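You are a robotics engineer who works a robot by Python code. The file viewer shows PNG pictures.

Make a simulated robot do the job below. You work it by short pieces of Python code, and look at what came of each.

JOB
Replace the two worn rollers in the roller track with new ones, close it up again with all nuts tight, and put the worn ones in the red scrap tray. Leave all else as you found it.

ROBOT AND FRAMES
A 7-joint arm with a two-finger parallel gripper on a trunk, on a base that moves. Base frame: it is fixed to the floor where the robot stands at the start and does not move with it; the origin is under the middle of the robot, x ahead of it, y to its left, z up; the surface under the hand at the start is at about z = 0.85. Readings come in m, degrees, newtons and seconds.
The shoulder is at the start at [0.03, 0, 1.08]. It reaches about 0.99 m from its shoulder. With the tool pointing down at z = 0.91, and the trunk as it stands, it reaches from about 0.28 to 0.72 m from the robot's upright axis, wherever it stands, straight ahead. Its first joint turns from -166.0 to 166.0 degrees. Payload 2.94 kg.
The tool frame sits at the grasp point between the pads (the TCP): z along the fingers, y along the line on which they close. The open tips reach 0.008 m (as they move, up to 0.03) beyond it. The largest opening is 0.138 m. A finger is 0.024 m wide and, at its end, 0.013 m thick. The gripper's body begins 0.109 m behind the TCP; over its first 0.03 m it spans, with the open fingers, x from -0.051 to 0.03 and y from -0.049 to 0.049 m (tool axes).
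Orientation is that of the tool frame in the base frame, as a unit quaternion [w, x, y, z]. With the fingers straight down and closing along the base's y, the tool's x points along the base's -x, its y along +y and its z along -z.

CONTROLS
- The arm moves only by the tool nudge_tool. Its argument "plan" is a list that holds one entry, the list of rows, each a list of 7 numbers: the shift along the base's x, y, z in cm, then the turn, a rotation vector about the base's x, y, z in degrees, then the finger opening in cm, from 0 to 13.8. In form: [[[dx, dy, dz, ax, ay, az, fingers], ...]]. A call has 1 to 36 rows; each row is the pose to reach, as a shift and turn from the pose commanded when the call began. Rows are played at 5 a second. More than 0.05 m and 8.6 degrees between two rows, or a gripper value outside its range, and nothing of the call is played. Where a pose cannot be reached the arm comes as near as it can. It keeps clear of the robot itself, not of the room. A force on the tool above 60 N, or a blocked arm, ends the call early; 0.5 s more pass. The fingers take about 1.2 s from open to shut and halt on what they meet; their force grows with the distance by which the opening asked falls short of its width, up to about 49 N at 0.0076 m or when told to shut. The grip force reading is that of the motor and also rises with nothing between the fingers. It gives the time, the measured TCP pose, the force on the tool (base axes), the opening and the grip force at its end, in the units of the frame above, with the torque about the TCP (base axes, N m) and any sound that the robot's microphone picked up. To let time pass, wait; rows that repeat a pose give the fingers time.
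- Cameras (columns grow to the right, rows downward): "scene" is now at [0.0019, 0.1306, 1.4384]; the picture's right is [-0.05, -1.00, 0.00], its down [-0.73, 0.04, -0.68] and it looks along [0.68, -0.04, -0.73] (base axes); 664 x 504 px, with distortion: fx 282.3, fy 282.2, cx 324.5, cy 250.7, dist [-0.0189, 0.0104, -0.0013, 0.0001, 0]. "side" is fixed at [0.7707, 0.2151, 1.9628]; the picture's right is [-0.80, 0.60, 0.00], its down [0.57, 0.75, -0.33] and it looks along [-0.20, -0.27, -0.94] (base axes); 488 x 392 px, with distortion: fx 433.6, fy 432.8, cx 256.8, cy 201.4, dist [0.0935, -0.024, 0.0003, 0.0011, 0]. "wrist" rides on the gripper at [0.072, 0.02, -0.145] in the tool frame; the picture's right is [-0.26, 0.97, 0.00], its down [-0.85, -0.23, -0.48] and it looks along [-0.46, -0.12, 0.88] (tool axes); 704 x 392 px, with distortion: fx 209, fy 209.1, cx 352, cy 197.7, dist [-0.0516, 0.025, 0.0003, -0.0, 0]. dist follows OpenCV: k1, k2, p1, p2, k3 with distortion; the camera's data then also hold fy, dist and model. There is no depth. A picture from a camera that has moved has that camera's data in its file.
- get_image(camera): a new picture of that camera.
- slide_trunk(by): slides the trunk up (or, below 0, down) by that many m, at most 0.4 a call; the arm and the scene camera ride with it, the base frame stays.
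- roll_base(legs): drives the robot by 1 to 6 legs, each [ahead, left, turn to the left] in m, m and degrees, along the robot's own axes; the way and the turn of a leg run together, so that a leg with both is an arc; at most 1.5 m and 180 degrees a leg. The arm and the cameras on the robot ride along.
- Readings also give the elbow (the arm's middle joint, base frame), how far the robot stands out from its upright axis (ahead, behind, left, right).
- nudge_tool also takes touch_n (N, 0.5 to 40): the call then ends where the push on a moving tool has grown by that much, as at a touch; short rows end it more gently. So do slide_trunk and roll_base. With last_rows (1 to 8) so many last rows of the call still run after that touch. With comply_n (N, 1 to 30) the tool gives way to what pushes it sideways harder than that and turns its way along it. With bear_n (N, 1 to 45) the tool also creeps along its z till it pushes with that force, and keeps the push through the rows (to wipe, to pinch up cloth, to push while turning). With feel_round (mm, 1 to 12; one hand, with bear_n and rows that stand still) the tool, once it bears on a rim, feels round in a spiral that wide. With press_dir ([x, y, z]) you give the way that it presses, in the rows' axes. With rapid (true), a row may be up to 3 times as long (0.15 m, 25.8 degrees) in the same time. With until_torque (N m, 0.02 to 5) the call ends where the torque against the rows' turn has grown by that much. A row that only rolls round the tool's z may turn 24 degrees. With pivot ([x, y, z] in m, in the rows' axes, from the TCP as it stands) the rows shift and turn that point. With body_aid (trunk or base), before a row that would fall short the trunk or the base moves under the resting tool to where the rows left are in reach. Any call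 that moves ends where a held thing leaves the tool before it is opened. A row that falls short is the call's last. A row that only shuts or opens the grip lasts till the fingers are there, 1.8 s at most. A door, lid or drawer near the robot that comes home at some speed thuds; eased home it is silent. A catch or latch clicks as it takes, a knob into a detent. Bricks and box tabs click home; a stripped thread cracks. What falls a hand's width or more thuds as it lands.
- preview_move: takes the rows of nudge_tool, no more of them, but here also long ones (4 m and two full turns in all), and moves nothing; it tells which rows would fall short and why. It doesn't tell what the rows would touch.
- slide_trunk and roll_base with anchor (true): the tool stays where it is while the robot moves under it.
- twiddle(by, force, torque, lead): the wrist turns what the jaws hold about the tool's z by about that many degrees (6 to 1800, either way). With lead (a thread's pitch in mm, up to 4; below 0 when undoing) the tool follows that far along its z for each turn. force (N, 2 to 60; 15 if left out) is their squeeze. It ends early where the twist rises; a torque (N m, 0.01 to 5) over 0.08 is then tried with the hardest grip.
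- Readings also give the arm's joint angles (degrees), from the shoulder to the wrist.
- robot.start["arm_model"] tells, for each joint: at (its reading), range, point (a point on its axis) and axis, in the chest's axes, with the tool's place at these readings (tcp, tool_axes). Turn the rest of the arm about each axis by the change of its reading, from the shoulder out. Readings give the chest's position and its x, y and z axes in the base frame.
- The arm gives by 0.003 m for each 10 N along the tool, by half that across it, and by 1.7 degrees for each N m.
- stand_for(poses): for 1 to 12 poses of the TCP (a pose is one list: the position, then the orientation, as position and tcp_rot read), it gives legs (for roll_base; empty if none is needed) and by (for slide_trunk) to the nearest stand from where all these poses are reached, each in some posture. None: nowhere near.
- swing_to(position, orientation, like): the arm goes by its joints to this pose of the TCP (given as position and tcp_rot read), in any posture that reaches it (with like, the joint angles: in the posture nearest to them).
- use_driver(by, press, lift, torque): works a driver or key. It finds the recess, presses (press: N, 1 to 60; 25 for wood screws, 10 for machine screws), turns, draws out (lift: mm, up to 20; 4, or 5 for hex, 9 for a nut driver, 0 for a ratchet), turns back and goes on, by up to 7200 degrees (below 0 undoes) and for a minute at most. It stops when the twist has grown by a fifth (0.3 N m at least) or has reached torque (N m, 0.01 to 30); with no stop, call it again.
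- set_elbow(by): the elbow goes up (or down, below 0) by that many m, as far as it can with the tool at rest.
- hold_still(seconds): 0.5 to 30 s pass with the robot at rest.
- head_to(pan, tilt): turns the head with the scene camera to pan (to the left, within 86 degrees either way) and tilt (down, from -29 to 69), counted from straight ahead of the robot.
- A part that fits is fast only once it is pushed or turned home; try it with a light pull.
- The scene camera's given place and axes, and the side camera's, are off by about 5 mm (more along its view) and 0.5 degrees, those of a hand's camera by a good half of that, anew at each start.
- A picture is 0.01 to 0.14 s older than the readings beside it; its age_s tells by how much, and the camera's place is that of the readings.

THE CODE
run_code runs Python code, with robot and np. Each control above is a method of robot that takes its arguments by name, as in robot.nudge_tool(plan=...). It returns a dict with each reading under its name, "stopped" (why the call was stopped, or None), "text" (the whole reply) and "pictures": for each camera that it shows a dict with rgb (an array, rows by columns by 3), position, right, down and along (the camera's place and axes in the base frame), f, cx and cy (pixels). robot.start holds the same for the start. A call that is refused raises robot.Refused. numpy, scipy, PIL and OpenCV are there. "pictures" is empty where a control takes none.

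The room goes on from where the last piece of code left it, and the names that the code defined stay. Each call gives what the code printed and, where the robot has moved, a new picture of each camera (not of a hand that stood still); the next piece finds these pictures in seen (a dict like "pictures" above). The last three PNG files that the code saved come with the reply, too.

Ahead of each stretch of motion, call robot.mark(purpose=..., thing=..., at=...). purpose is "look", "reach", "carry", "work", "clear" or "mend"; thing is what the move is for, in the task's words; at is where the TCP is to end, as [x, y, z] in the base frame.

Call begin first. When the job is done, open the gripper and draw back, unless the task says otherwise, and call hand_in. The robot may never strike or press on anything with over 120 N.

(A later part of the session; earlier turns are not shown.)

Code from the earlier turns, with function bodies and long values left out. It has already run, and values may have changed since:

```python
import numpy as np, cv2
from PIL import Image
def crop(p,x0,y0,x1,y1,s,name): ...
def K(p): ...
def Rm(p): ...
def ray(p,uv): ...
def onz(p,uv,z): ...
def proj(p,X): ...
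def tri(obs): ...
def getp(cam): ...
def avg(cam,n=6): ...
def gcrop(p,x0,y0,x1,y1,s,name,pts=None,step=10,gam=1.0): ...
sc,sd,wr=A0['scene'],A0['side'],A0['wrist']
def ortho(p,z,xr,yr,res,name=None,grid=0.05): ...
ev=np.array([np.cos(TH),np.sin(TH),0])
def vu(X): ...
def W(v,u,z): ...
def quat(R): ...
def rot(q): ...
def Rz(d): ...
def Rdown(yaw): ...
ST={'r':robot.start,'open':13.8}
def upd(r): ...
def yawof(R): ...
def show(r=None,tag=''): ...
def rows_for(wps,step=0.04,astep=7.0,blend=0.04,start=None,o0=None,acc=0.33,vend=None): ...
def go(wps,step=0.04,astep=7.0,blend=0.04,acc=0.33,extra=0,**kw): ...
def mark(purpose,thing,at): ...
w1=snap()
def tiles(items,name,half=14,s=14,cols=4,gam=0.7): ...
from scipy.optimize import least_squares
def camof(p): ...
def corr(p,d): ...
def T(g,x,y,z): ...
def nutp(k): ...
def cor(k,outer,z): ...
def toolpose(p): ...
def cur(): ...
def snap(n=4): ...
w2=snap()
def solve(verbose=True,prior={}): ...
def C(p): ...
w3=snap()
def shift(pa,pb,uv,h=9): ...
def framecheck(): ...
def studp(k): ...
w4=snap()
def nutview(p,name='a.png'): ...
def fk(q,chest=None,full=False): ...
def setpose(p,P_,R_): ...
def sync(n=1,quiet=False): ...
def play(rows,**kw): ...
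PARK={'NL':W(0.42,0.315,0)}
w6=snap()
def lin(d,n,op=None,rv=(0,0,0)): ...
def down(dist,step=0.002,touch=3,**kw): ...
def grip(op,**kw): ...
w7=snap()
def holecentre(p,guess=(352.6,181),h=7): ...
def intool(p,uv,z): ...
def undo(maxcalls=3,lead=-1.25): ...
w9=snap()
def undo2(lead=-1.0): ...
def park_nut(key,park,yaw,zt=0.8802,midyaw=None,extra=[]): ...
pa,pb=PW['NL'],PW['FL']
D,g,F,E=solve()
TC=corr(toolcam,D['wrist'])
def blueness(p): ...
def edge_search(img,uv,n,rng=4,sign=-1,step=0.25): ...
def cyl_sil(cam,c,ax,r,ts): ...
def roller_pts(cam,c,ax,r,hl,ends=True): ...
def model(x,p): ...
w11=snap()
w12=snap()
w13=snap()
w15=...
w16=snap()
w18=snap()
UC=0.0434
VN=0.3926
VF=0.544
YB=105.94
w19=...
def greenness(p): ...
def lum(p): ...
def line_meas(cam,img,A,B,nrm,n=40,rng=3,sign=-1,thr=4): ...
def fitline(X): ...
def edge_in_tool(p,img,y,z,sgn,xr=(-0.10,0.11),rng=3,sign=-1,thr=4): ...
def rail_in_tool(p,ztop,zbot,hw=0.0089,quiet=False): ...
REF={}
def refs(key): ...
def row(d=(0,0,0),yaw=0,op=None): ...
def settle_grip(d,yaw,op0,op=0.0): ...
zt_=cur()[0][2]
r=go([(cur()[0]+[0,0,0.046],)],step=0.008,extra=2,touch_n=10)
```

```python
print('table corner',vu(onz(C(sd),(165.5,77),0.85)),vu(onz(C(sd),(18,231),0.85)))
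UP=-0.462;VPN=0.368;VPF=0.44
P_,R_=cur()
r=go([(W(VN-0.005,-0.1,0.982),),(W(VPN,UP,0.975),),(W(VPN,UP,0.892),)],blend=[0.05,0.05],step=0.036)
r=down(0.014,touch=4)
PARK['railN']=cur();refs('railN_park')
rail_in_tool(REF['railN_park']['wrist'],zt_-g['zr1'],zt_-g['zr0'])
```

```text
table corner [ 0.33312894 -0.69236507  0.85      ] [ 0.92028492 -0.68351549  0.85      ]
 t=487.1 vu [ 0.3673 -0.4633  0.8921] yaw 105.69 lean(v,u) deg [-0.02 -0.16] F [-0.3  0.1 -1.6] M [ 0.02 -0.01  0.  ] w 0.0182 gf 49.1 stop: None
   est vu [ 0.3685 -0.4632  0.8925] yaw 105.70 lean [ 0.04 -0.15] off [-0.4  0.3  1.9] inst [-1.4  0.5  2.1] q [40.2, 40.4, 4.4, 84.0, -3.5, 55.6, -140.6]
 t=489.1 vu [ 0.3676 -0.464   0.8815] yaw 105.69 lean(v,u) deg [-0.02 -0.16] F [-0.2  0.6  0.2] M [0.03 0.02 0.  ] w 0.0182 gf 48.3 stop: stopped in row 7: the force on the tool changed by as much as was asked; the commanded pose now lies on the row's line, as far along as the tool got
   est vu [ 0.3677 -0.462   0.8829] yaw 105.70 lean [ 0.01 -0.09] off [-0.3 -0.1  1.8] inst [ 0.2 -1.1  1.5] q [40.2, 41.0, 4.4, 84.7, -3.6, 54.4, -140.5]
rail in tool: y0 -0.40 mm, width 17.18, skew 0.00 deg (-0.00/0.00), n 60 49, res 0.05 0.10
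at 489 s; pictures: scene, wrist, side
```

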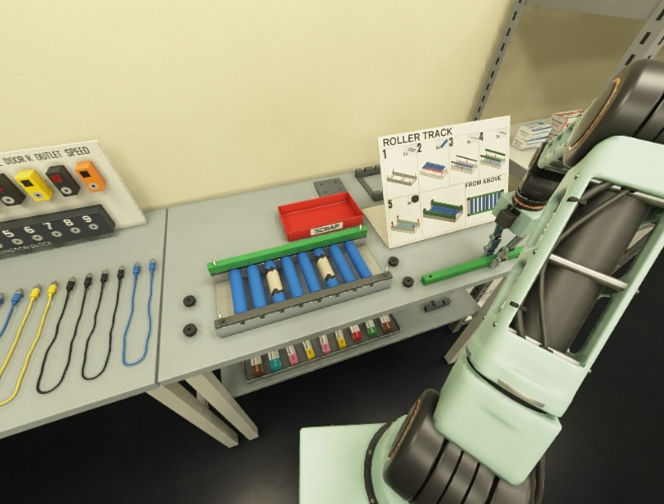

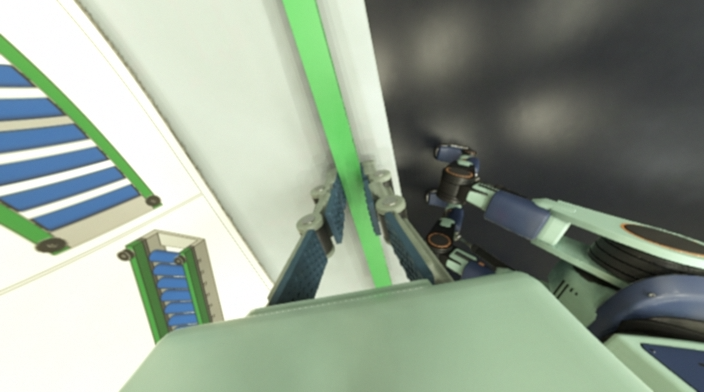

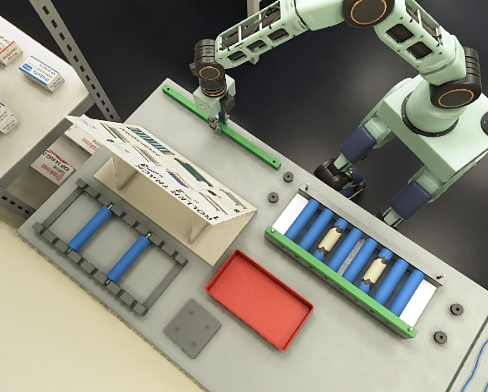

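```python
mark('clear','near green rail',cur()[0]+[0,0,0.05])
grip(3.0);refs('railN_rel');rail_in_tool(REF['railN_rel']['wrist'],zt_-g['zr1'],zt_-g['zr0'])
P_,R_=cur()
mark('reach','near strip',W(VN,UC,0.9225))
r=go([(P_+[0,0,0.06],Rdown(YB)),(W(VN-0.01,-0.2,0.992),),(W(VN,UC,0.985),),(W(VN,UC,0.936),)],blend=[0.03,0.05,0.035])
w20=snap(6);gcrop(w20,200,0,520,300,4,'a.png',gam=0.8,step=20)
s_=avg('scene',6);gcrop(s_,200,255,400,345,7,'b.png',gam=0.8)
```

```text
t=489.7 vu [ 0.3676 -0.464   0.8814] yaw 105.69 lean(v,u) deg [-0.02 -0.16] F [-0.1 -0.4 -0.2] M [ 0.02 -0.03  0.02] w 0.03 gf 0.0 stop: None
   est vu [ 0.3678 -0.4622  0.8828] yaw 105.70 lean [ 0.01 -0.09] off [-0.2 -0.3  1.7] inst [ 0.1 -1.1  1.4] q [40.2, 41.0, 4.4, 84.7, -3.6, 54.4, -140.5]
   > mean force: [-0.05, 0.04, 0.07]
rail in tool: y0 -0.40 mm, width 17.27, skew -0.02 deg (0.00/-0.04), n 60 60, res 0.05 0.10
 t=493.8 vu [0.3926 0.0434 0.9337] yaw 106.26 lean(v,u) deg [-0.09 -0.07] F [ 0.2 -0.3 -0.2] M [-0.05  0.01  0.  ] w 0.03 gf 0.1 stop: None
   est vu [0.3926 0.043  0.9349] yaw 106.23 lean [-0.1  -0.13] off [-0.2 -0.2  1.6] inst [-0.2  0.3  1.1] q [0.4, 11.0, 26.6, 125.0, -7.0, 45.5, -75.5]
at 494 s; pictures: scene, wrist, side, a.png, b.png
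```

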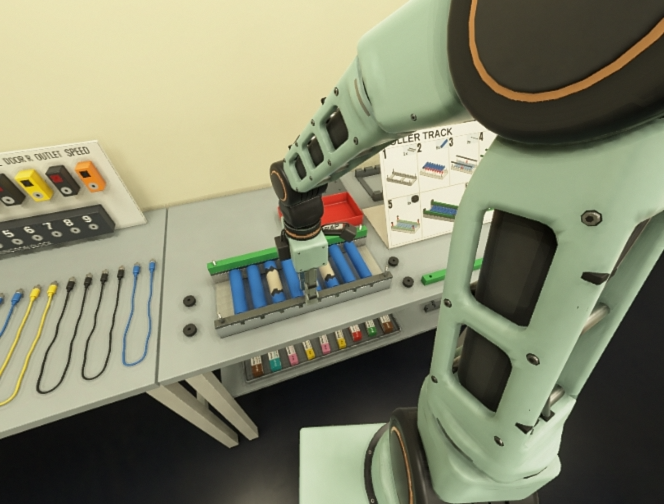

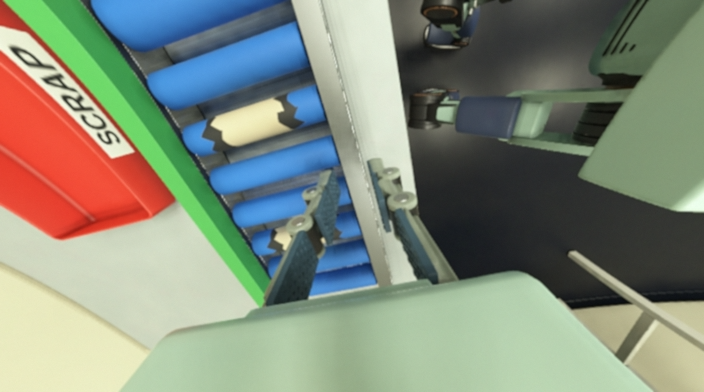

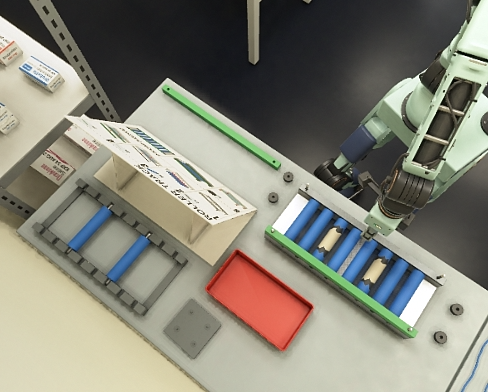

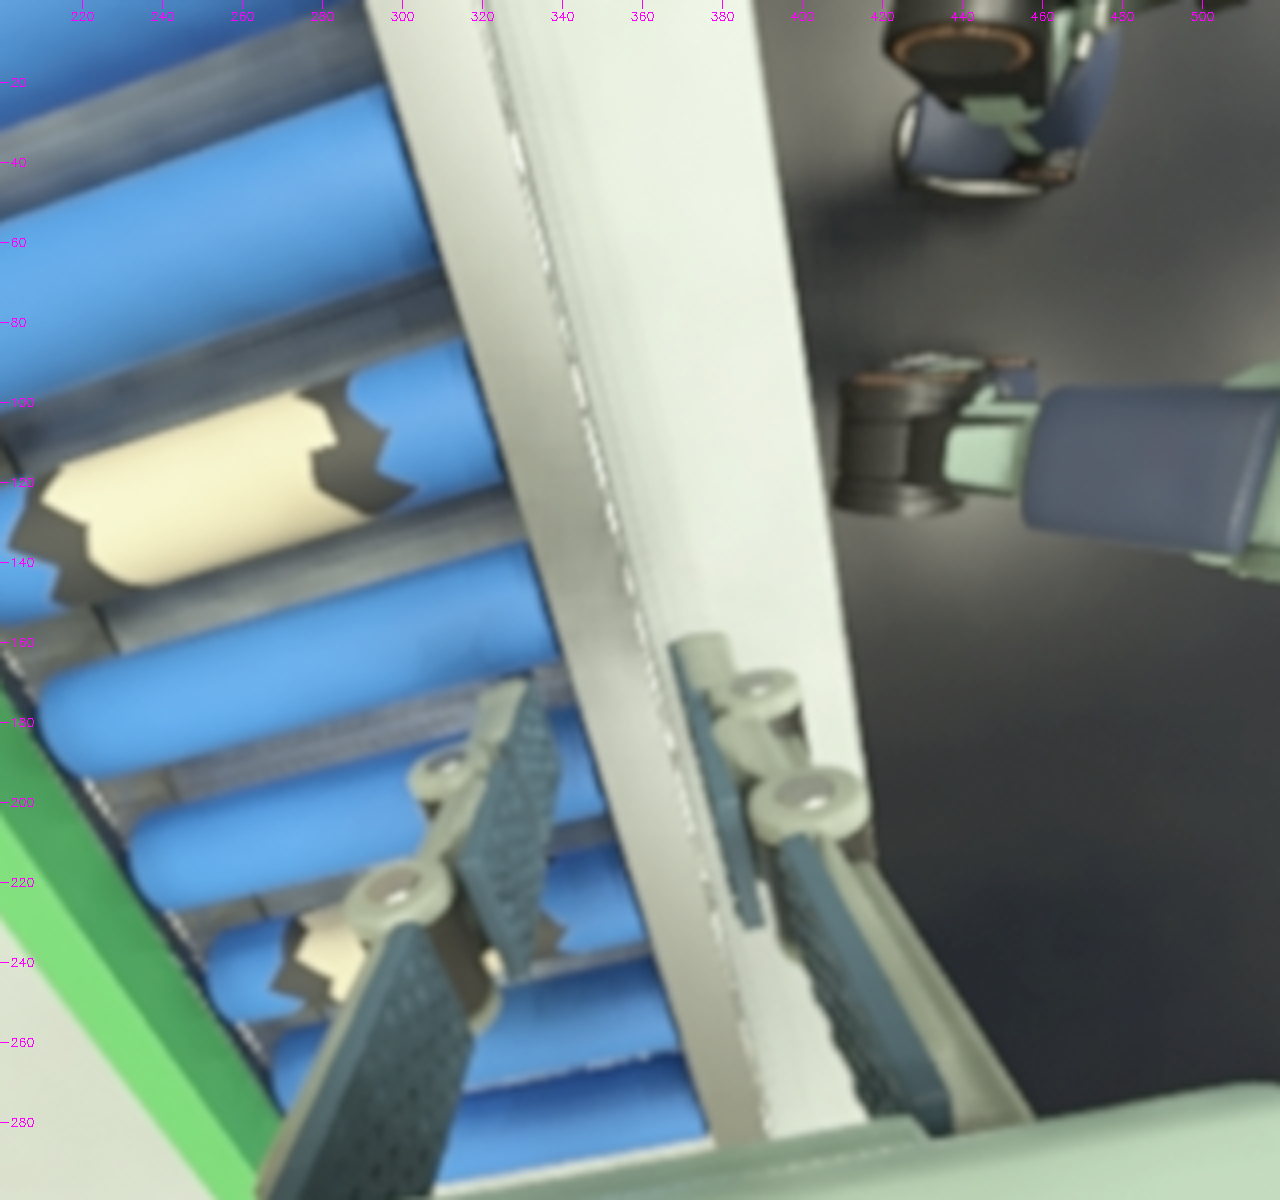

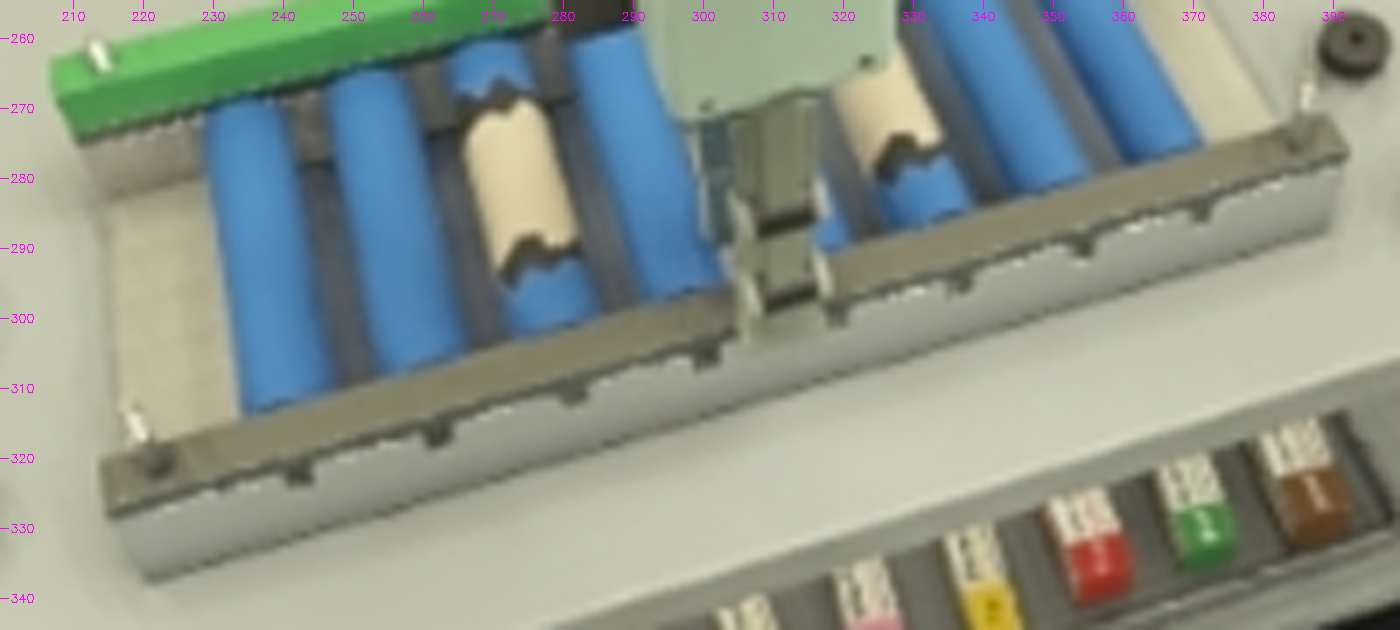

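```python
def gradmag_img(p): return lum(p)
def strip_in_tool(p,ztop,hw=0.0089,quiet=False,rng=3):
    a=edge_in_tool(p,lum(p),-hw,ztop,-1,rng=rng,thr=8)
    if not quiet: print('strip inner top edge: centre y0 %.2f mm, skew %.2f deg, n %d res %.2f'%((a[0][0]+hw)*1e3,np.degrees(a[0][1]),a[2],a[1]*1e3))
    return a[0][0]+hw,a[0][1]
strip_in_tool(w20,cur()[0][2]-g['zr0'])
def rollers_fit(p,r0=0.014,zc=0.8815,idx=range(8),fit_r=True,vr=(-0.055,0.055),quiet=False):
    cam=C(p);B=blueness(p);out={}
    for i in idx:
        x=np.array([0.,r0]);u0=UC+(i-3.5)*0.044
        for rng in (4,2):
            f=lambda x:cyl_sil(cam,W((VN+VF)/2,u0+x[0],zc),ev,x[1],np.linspace(*vr,25))
            X,Nn=f(x);uv=proj(cam,X);n=proj(cam,X+1e-4*Nn)-uv;n/=np.linalg.norm(n,axis=1)[:,None]
            ok=(uv[:,0]>5)&(uv[:,0]<699)&(uv[:,1]>5)&(uv[:,1]<387)
            col=p['rgb'].astype(float)
            s,b,k=edge_search(col[...,2]-col[...,0],uv,n,rng);ok&=k&(b>15)
            if ok[:25].sum()<4 or ok[25:].sum()<4: x=None;break
            m=uv+s[:,None]*n
            sol=least_squares(lambda x:((proj(cam,f(x)[0])-m)*n).sum(1)[ok],x,x_scale=1e-3,loss='cauchy',f_scale=0.3);x=sol.x
        if x is not None:
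            out[i]=x
            if not quiet: print(' roller',i,'du %.2f mm r %.2f'%tuple(x*1e3),ok[:25].sum(),ok[25:].sum(),np.median(np.abs(sol.fun)).round(2))
    return out
o=rollers_fit(w20);o=rollers_fit(REF['railN_hover']['wrist'])
```

```text
strip inner top edge: centre y0 0.51 mm, skew 0.35 deg, n 60 res 0.10
 roller 1 du 0.51 mm r 14.73 25 25 0.14
 roller 2 du 0.34 mm r 14.84 6 7 0.19
 roller 3 du 0.01 mm r 14.56 25 25 0.11
 roller 4 du -0.29 mm r 14.73 16 19 0.08
 roller 5 du -0.56 mm r 14.71 7 6 0.08
 roller 6 du -0.82 mm r 14.15 13 5 0.1
 roller 0 du 0.41 mm r 14.70 23 8 0.11
 roller 1 du 0.11 mm r 14.80 24 24 0.1
 roller 2 du 0.07 mm r 14.92 5 6 0.15
 roller 3 du 0.01 mm r 14.57 24 24 0.07
 roller 4 du -0.07 mm r 14.64 15 24 0.06
 roller 6 du -0.09 mm r 14.53 9 5 0.09
 roller 7 du 0.35 mm r 14.17 16 9 0.09
at 494 s; pictures: none, as the robot has not moved
```

```python
P_,R_=cur()
r=go([(W(vu(P_)[0]-0.0008,UC,0.9224),Rdown(105.9),2.6)],step=0.003,touch_n=2.5)
w21=snap(5);strip_in_tool(w21,cur()[0][2]-g['zr0']);o=rollers_fit(w21,idx=[1,3,4])
gcrop(w21,290,110,420,240,8,'a.png',gam=0.8)
s_=avg('scene',6);gcrop(s_,285,275,335,320,20,'b.png',gam=0.8)
```

```text
t=495.9 vu [0.3921 0.0441 0.924 ] yaw 105.69 lean(v,u) deg [ 0.07 -0.09] F [-0.2 -0.2  0.7] M [ 0.   -0.03 -0.02] w 0.0273 gf 0.1 stop: stopped in row 8: the force on the tool changed by as much as was asked; the commanded pose now lies on the row's line, as far along as the tool got
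   est vu [0.3922 0.0443 0.9246] yaw 105.74 lean [ 0.03 -0.1 ] off [-0.1 -0.1  1.6] inst [0.3 0.2 1.6] q [-0.2, 12.1, 26.3, 125.8, -7.9, 43.6, -74.1]
strip inner top edge: centre y0 -0.16 mm, skew -0.15 deg, n 60 res 0.09
 roller 1 du 0.29 mm r 14.78 25 25 0.13
 roller 3 du 0.19 mm r 14.62 25 25 0.09
 roller 4 du 0.03 mm r 14.79 14 17 0.06
at 496 s; pictures: scene, wrist, side, a.png, b.png
```

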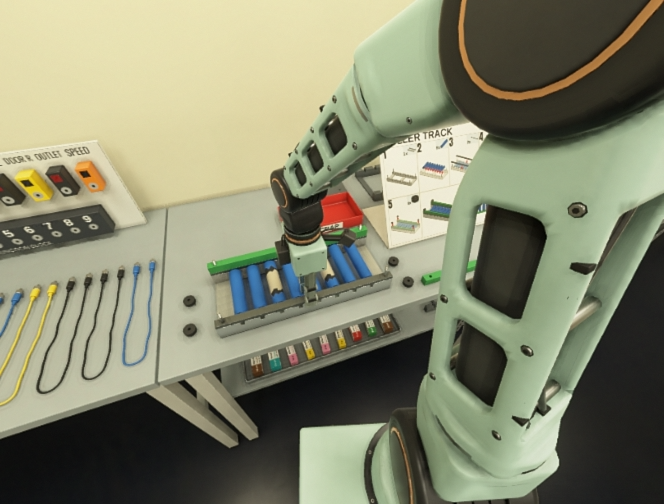

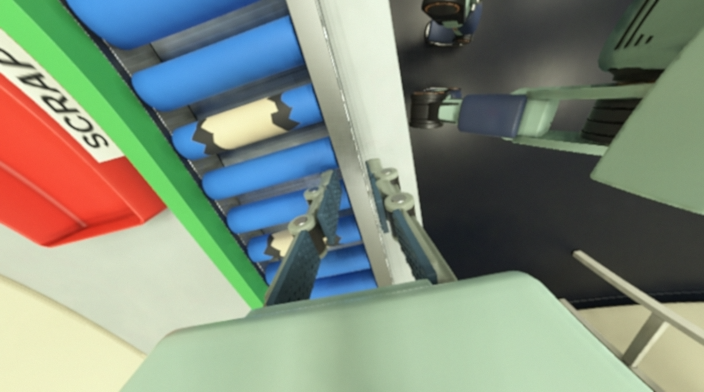

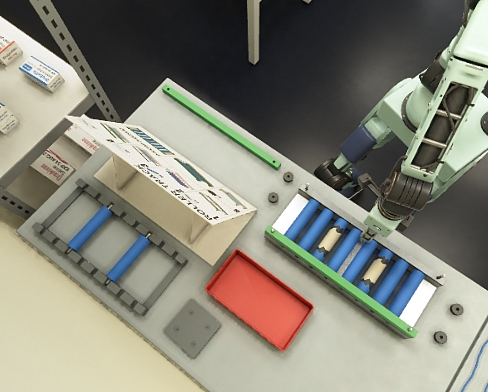

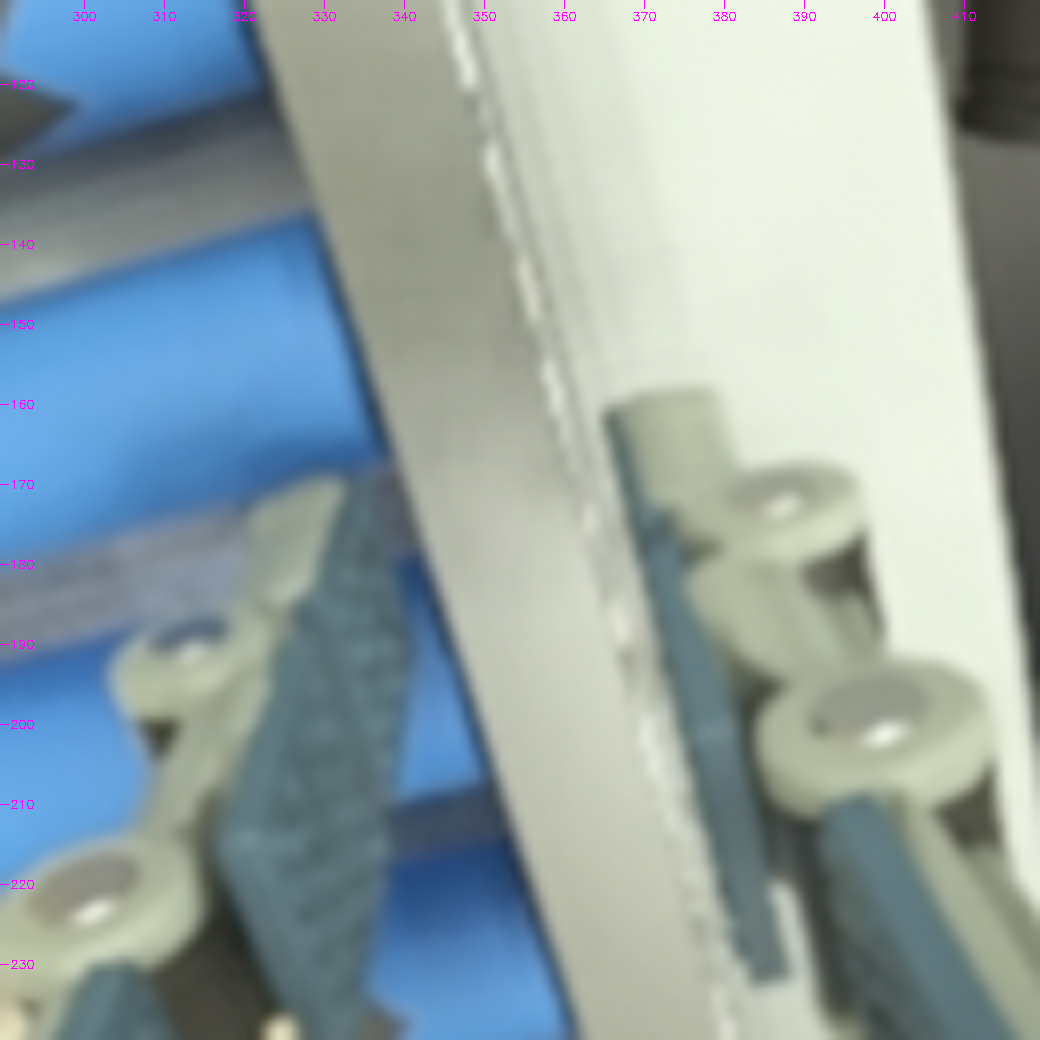

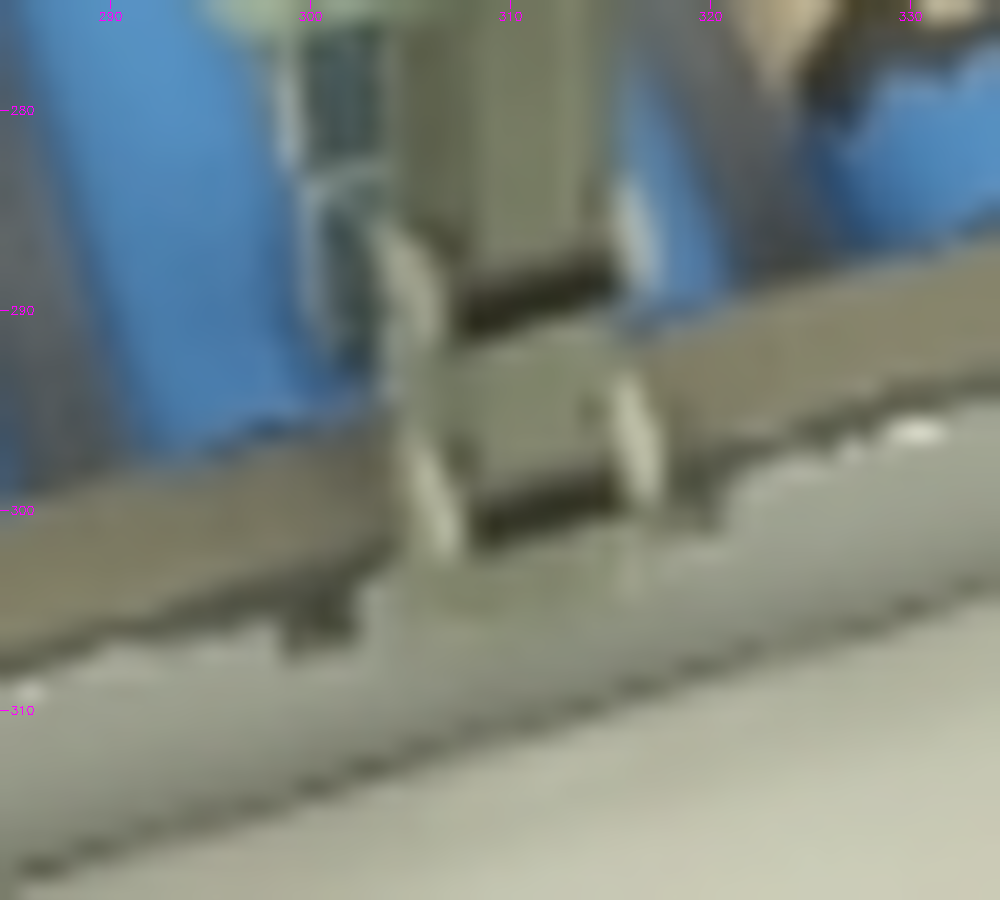

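```python
r=settle_grip(W(-0.0002,-0.0009,-0.0004),0.15,2.4)
refs('stripN_grip');zs_=cur()[0][2]-g['zr0'];strip_in_tool(REF['stripN_grip']['wrist'],zs_);o=rollers_fit(REF['stripN_grip']['wrist'],idx=[1,3,4])
mark('carry','near strip',W(VPN,UP,0.906))
r=go([(cur()[0]+[0,0,0.012],)],step=0.005,extra=3,touch_n=12)
w22=snap(5);strip_in_tool(w22,zs_)
gcrop(w22,290,110,420,240,8,'a.png',gam=0.8)
s_=avg('scene',6);gcrop(s_,200,255,400,345,7,'b.png',gam=0.8)
```

```text
t=497.1 vu [0.3921 0.0431 0.9245] yaw 105.85 lean(v,u) deg [0. 0.] F [0.  0.8 0.4] M [0.03 0.02 0.05] w 0.0181 gf 48.5 stop: None
   est vu [0.3922 0.043  0.9247] yaw 105.81 lean [ 0.06 -0.03] off [ 0.  -0.1  1.6] inst [0.3 0.  1.7] q [0.0, 12.0, 26.2, 125.9, -7.7, 43.5, -74.5]
   > mean force: [-0.17, 0.51, 0.34]
strip inner top edge: centre y0 -0.18 mm, skew 0.04 deg, n 60 res 0.12
 roller 1 du 0.30 mm r 14.79 25 25 0.15
 roller 3 du 0.20 mm r 14.64 25 25 0.12
 roller 4 du 0.22 mm r 14.82 15 18 0.07
 t=498.9 vu [0.3909 0.0421 0.9357] yaw 105.69 lean(v,u) deg [ 0.07 -0.09] F [ 0.8  0.6 -1.1] M [-0.03  0.02 -0.02] w 0.0 gf 37.4 stop: stopped in row 7: the held thing left the tool; the commanded pose is now the measured one
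   est vu [0.3914 0.0428 0.9358] yaw 105.68 lean [ 0.03 -0.08] off [-0.1 -0.2  1.6] inst [-0.3 -0.5  1.6] q [0.4, 10.6, 26.5, 125.3, -6.7, 45.4, -75.3]
strip inner top edge: centre y0 1.56 mm, skew -0.20 deg, n 45 res 0.12
at 499 s; pictures: scene, wrist, side, a.png, b.png
```

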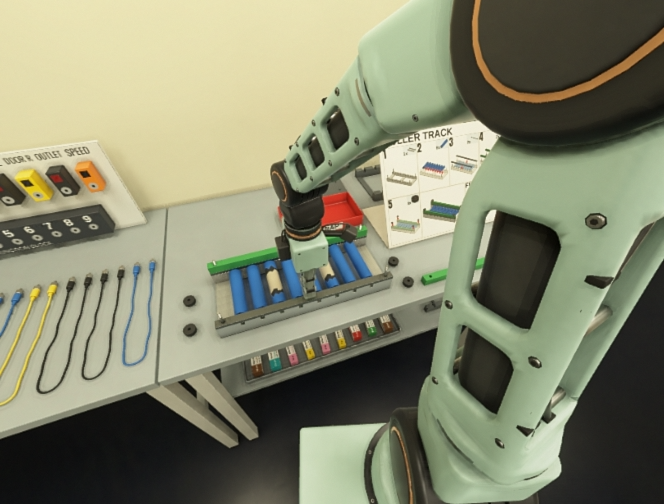

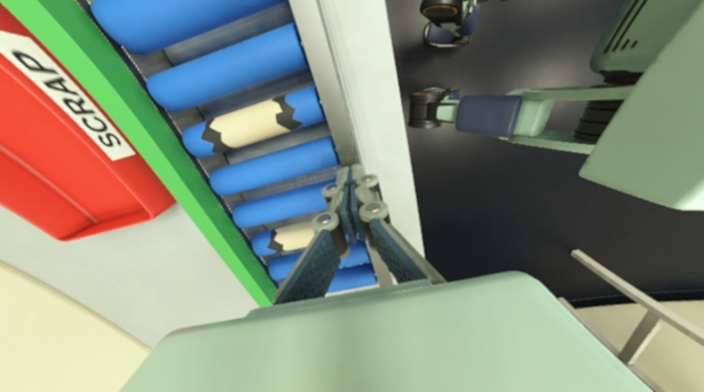

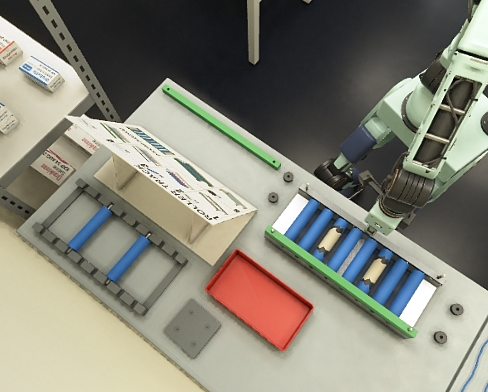

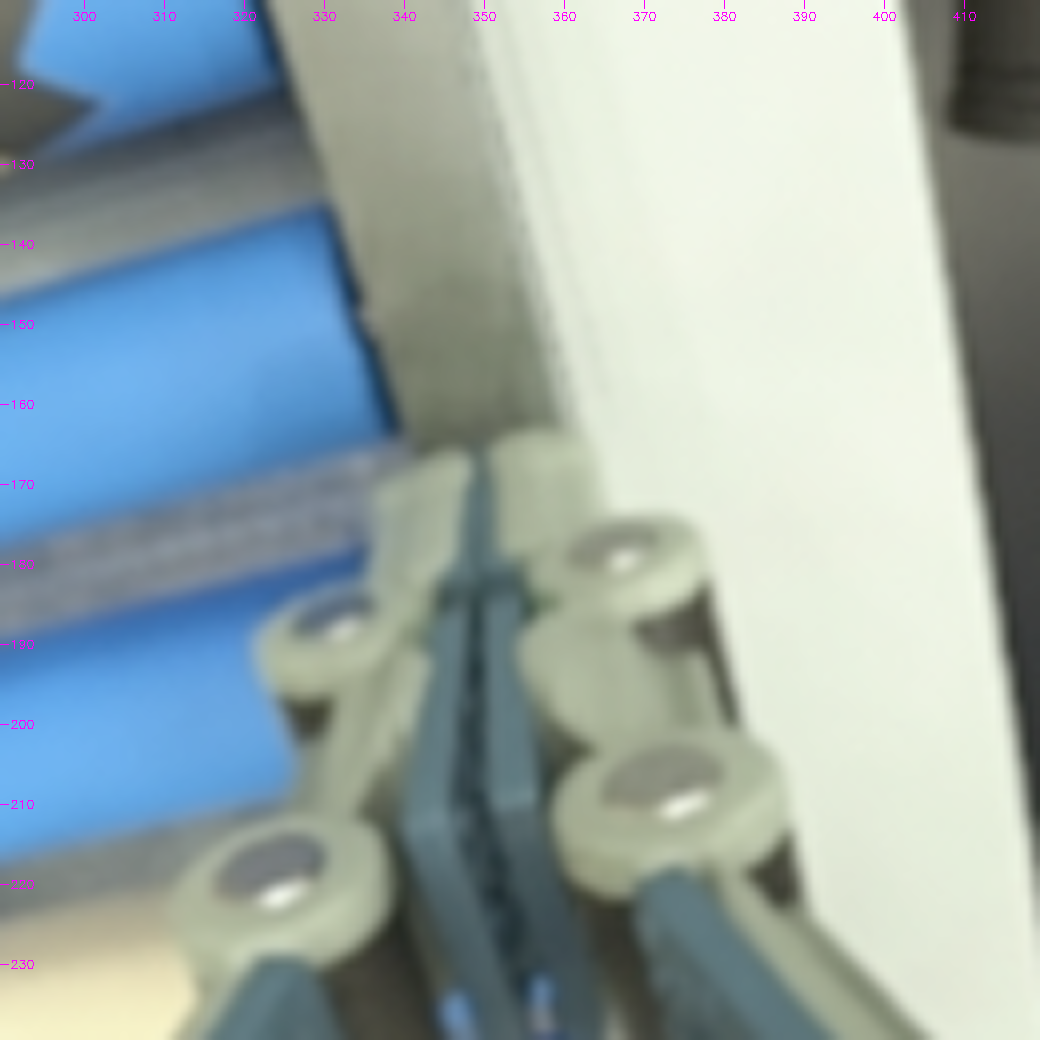

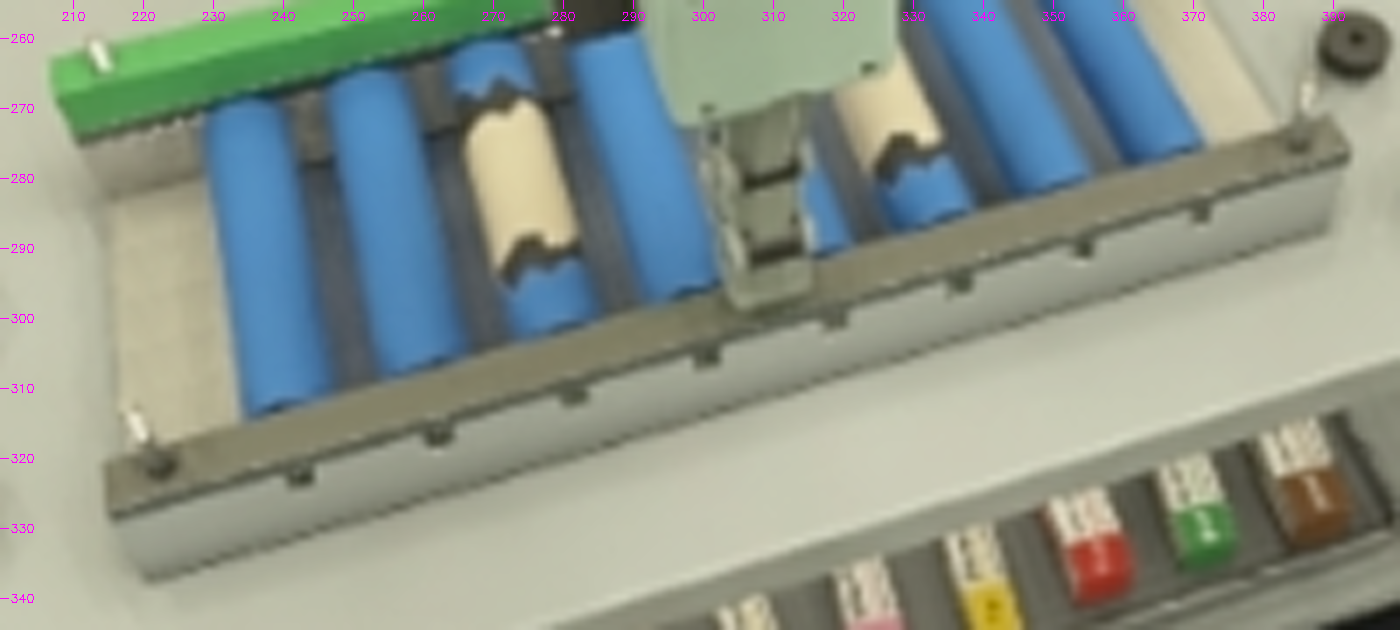

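```python
mark('mend','near strip',W(VN,UC,0.926))
r=down(0.014,step=0.001,touch=3)
print(r['text'])
w23=snap(5);o=rollers_fit(w23,idx=[1,3,4])
```

```text
t=502.0 vu [0.3916 0.0419 0.9239] yaw 105.69 lean(v,u) deg [ 0.07 -0.09] F [-0.2 -0.2  0.2] M [-0.01  0.   -0.02] w 0.0 gf 36.4 stop: stopped in row 13: the force on the tool changed by as much as was asked; the commanded pose now lies on the row's line, as far along as the tool got
   est vu [0.3914 0.0427 0.9248] yaw 105.67 lean [ 0.06 -0.07] off [-0.2 -0.1  1.5] inst [-0.7 -0.1  1.4] q [0.0, 11.9, 26.2, 126.0, -7.7, 43.5, -74.4]
t: 502.0
position: [0.3649, 0.1482, 0.9239]
tcp_rot: [0.0, 0.797, -0.604, 0.001]
ft_force: [-0.1, -0.2, 0.2]
moment: [-0.01, 0.0, -0.02]
width: 0.0
gripper_force: 36.4
joint angles: [0.0, 11.9, 26.2, 126.0, -7.7, 43.5, -74.4]
elbow: [0.1326, 0.0156, 1.4283]
joints allow a turn about the tool's z of: [260.0, -150.0]
trunk travel left (down, up): [-0.301, 0.153]
robot x, y, heading: [-0.0028, -0.0008, -0.2]
stands out: [0.418, 0.283, 0.283, 0.283]
chest position: [0.0005, 0.0003, 1.0796]
chest axes: [[1.0, 0.0, 0.0], [0.0, 1.0, 0.0], [0.0, 0.0, 1.0]]
head pan, tilt: [-3.1, 47.0]
stopped in row 13: the force on the tool changed by as much as was asked; the commanded pose now lies on the row's line, as far along as the tool got
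 roller 1 du -0.14 mm r 14.81 25 25 0.16
 roller 3 du -0.08 mm r 14.68 25 25 0.08
 roller 4 du -0.13 mm r 14.76 19 21 0.07
at 502 s; pictures: scene, wrist, side
```

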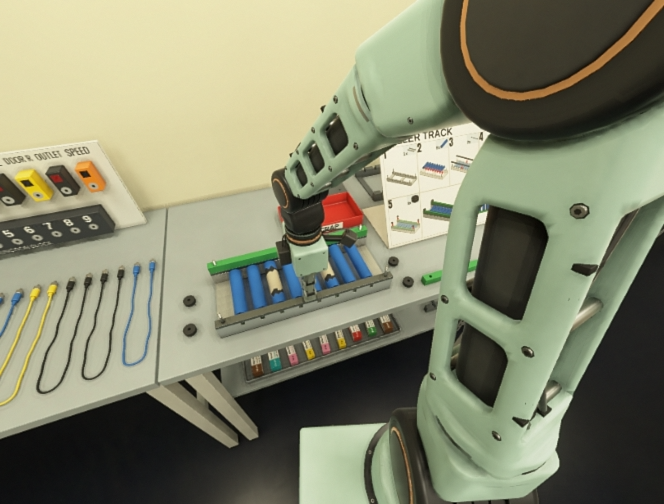

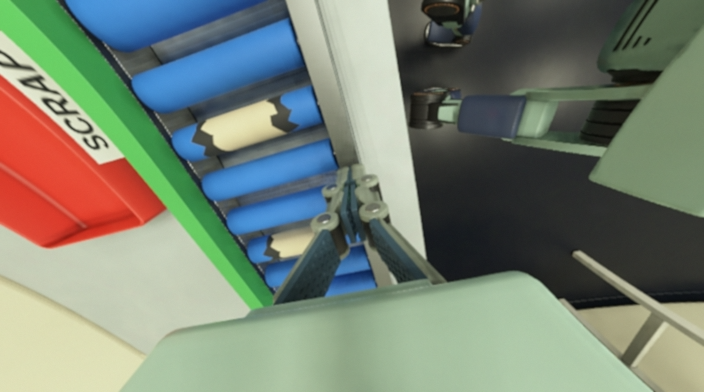

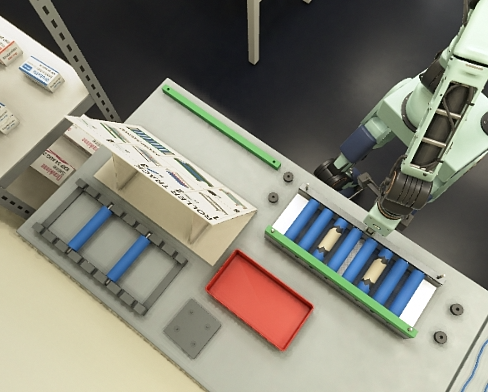

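```python
ZTOP=cur()[0][2]
mark('mend','near strip',W(VN-0.001,UC,0.920))
r=play([row((0,0,0.001),0.1,0.0),row(W(0,0.0006,0.001),0.2,2.8),row(W(0,0.0006,0.001),0.2,2.8)])
r=down(0.007,step=0.0007,touch=5)
w24=snap(5);o=rollers_fit(w24,idx=[1,3,4]);strip_in_tool(w24,cur()[0][2]-g['zr0'])
gcrop(w24,290,110,420,240,8,'a.png',gam=0.8)
```

```text
t=503.1 vu [0.3906 0.0444 0.9253] yaw 105.69 lean(v,u) deg [ 0.07 -0.09] F [ 0.4 -0.7 -1.4] M [-0.02  0.01  0.02] w 0.0279 gf 0.0 stop: None
   est vu [0.3911 0.044  0.9255] yaw 105.77 lean [ 0.04 -0.07] off [-0.2  0.   1.7] inst [-0.3  0.5  2.2] q [-0.1, 11.9, 26.3, 125.9, -7.7, 43.7, -74.3]
 t=505.0 vu [0.3912 0.0425 0.9236] yaw 105.69 lean(v,u) deg [ 0.07 -0.09] F [ 0.3 -0.4  0. ] M [ 0.01 -0.01  0.02] w 0.0279 gf 0.0 stop: stopped in row 7: the force on the tool changed by as much as was asked; the commanded pose now lies on the row's line, as far along as the tool got
   est vu [0.3918 0.0432 0.9239] yaw 105.75 lean [ 0.1  -0.08] off [-0.3 -0.1  1.8] inst [-0.5 -0.3  2.2] q [-0.1, 12.1, 26.2, 126.0, -7.9, 43.3, -74.3]
 roller 1 du 0.27 mm r 14.85 25 25 0.14
 roller 3 du 0.46 mm r 14.67 24 25 0.1
 roller 4 du 0.59 mm r 14.83 13 17 0.11
strip inner top edge: centre y0 -0.08 mm, skew -0.19 deg, n 60 res 0.08
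at 505 s; pictures: scene, wrist, side, a.png
```

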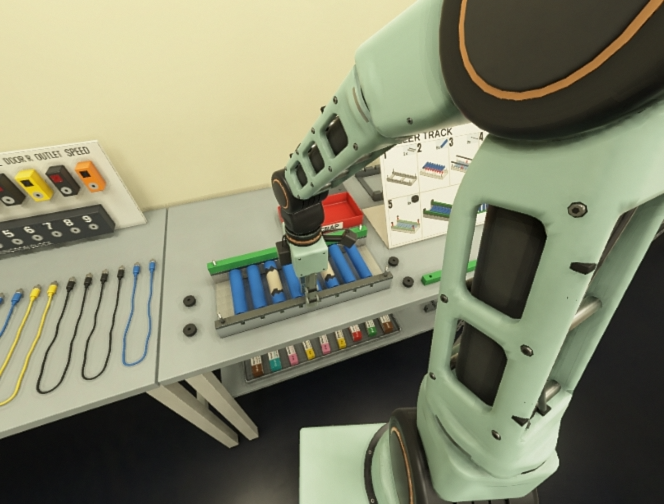

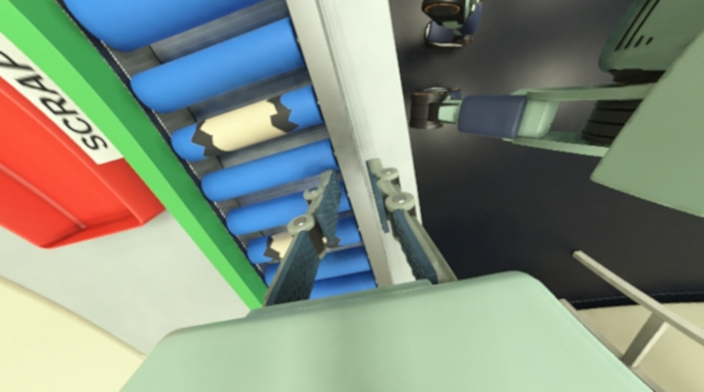

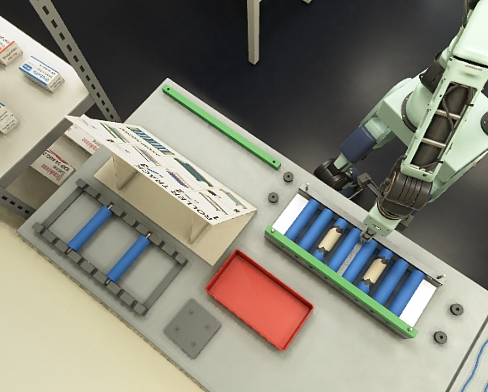

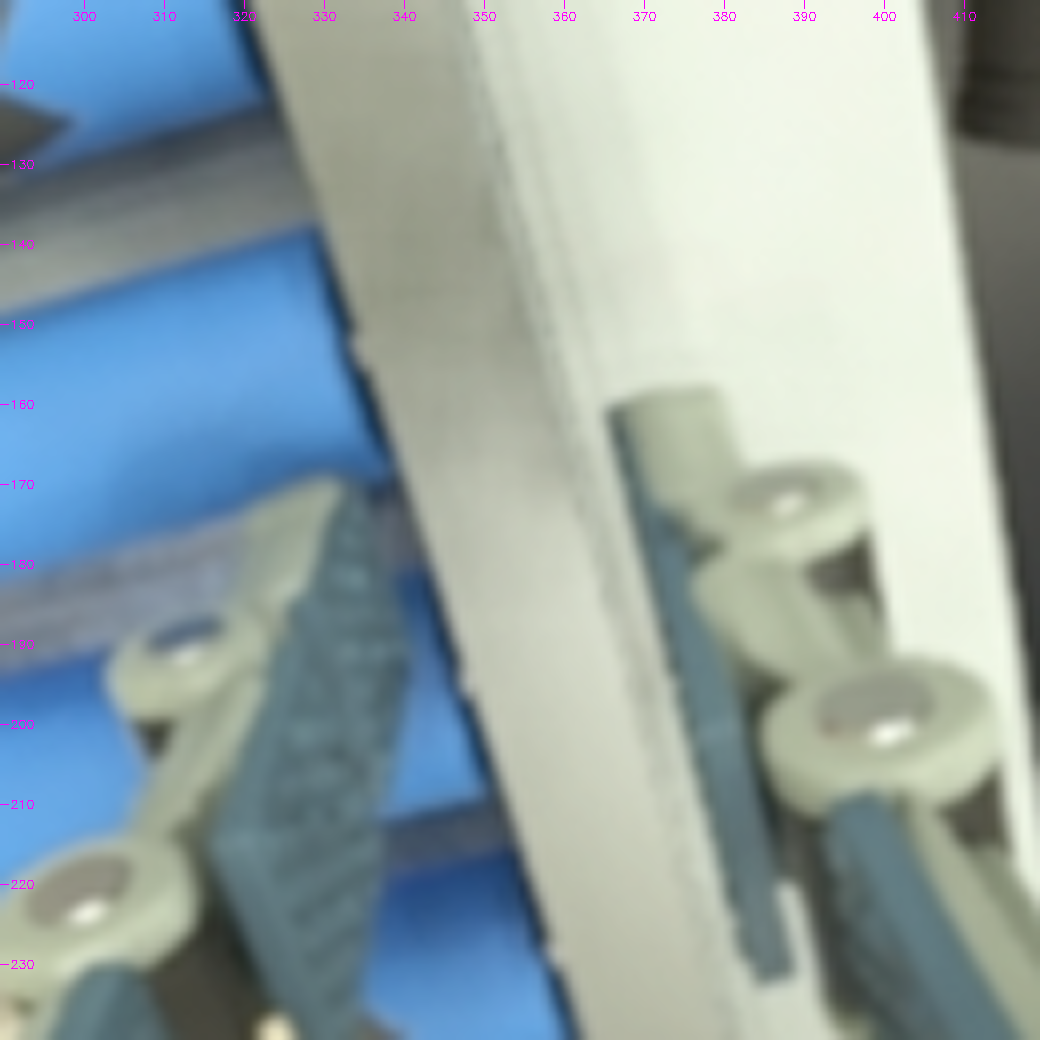

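```python
pl=[w1,w11,w12,w19,w24,REF['stripN_grip']['wrist'],REF['railN_grip']['wrist'],w22]
ims=[]
for p in pl:
    gcrop(p,295,150,420,215,6,'t.png',gam=0.8);im=np.array(Image.open('t.png'));cv2.putText(im,'w=%.4f'%p['w'],(600,380),0,.6,(255,0,0),2);ims.append(im)
Image.fromarray(np.vstack([np.hstack(ims[i:i+2]) for i in range(0,8,2)])).save('a.png')
# roller height from grazing views
def rollers_global(pics,x0=(0.0146,0.882)):
    x=np.array(x0)
    for rng in (3,1.5):
        M=[]
        for p in pics:
            cam=C(p);col=p['rgb'].astype(float);B=col[...,2]-col[...,0]
            for i in (0,1,3,4,6,7):
                f=lambda x,cam=cam,i=i:cyl_sil(cam,W((VN+VF)/2,UC+(i-3.5)*0.044,x[1]),ev,x[0],np.linspace(-.05,.05,15))
                X,Nn=f(x);uv=proj(cam,X);n=proj(cam,X+1e-4*Nn)-uv;n/=np.linalg.norm(n,axis=1)[:,None]
                ok=(uv[:,0]>5)&(uv[:,0]<699)&(uv[:,1]>5)&(uv[:,1]<387)&(((X-cam['position'])@cam['along'])>0.05)
                s,b,k=edge_search(B,uv,n,rng);ok&=k&(b>25)
                if ok.any(): M.append((cam,f,uv+s[:,None]*n,n,ok))
        sol=least_squares(lambda x:np.concatenate([((proj(c,f(x)[0])-m)*n).sum(1)[ok] for c,f,m,n,ok in M]),x,x_scale=1e-3,loss='cauchy',f_scale=0.4);x=sol.x
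    return x.round(4),len(sol.fun),np.median(np.abs(sol.fun)).round(2)
for ps in ([w1,w2,w15,w16,w13,w9],[w19,w20,w21,w24,REF['railN_hover']['wrist']],[pa,pb,w6],[w3,w7,w11,w4,w18]): print(rollers_global(ps))
```

```text
(array([0.0137, 0.8827]), 295, np.float64(0.28))
(array([0.0147, 0.8811]), 356, np.float64(0.22))
code27:15: RuntimeWarning: invalid value encountered in sqrt
  ca=r/L;sa=np.sqrt(1-ca*ca);out=[]
(array([0.0131, 0.8853]), 8, np.float64(0.19))
(array([0.0148, 0.8814]), 179, np.float64(0.23))
at 505 s; pictures: t.png, a.png
```

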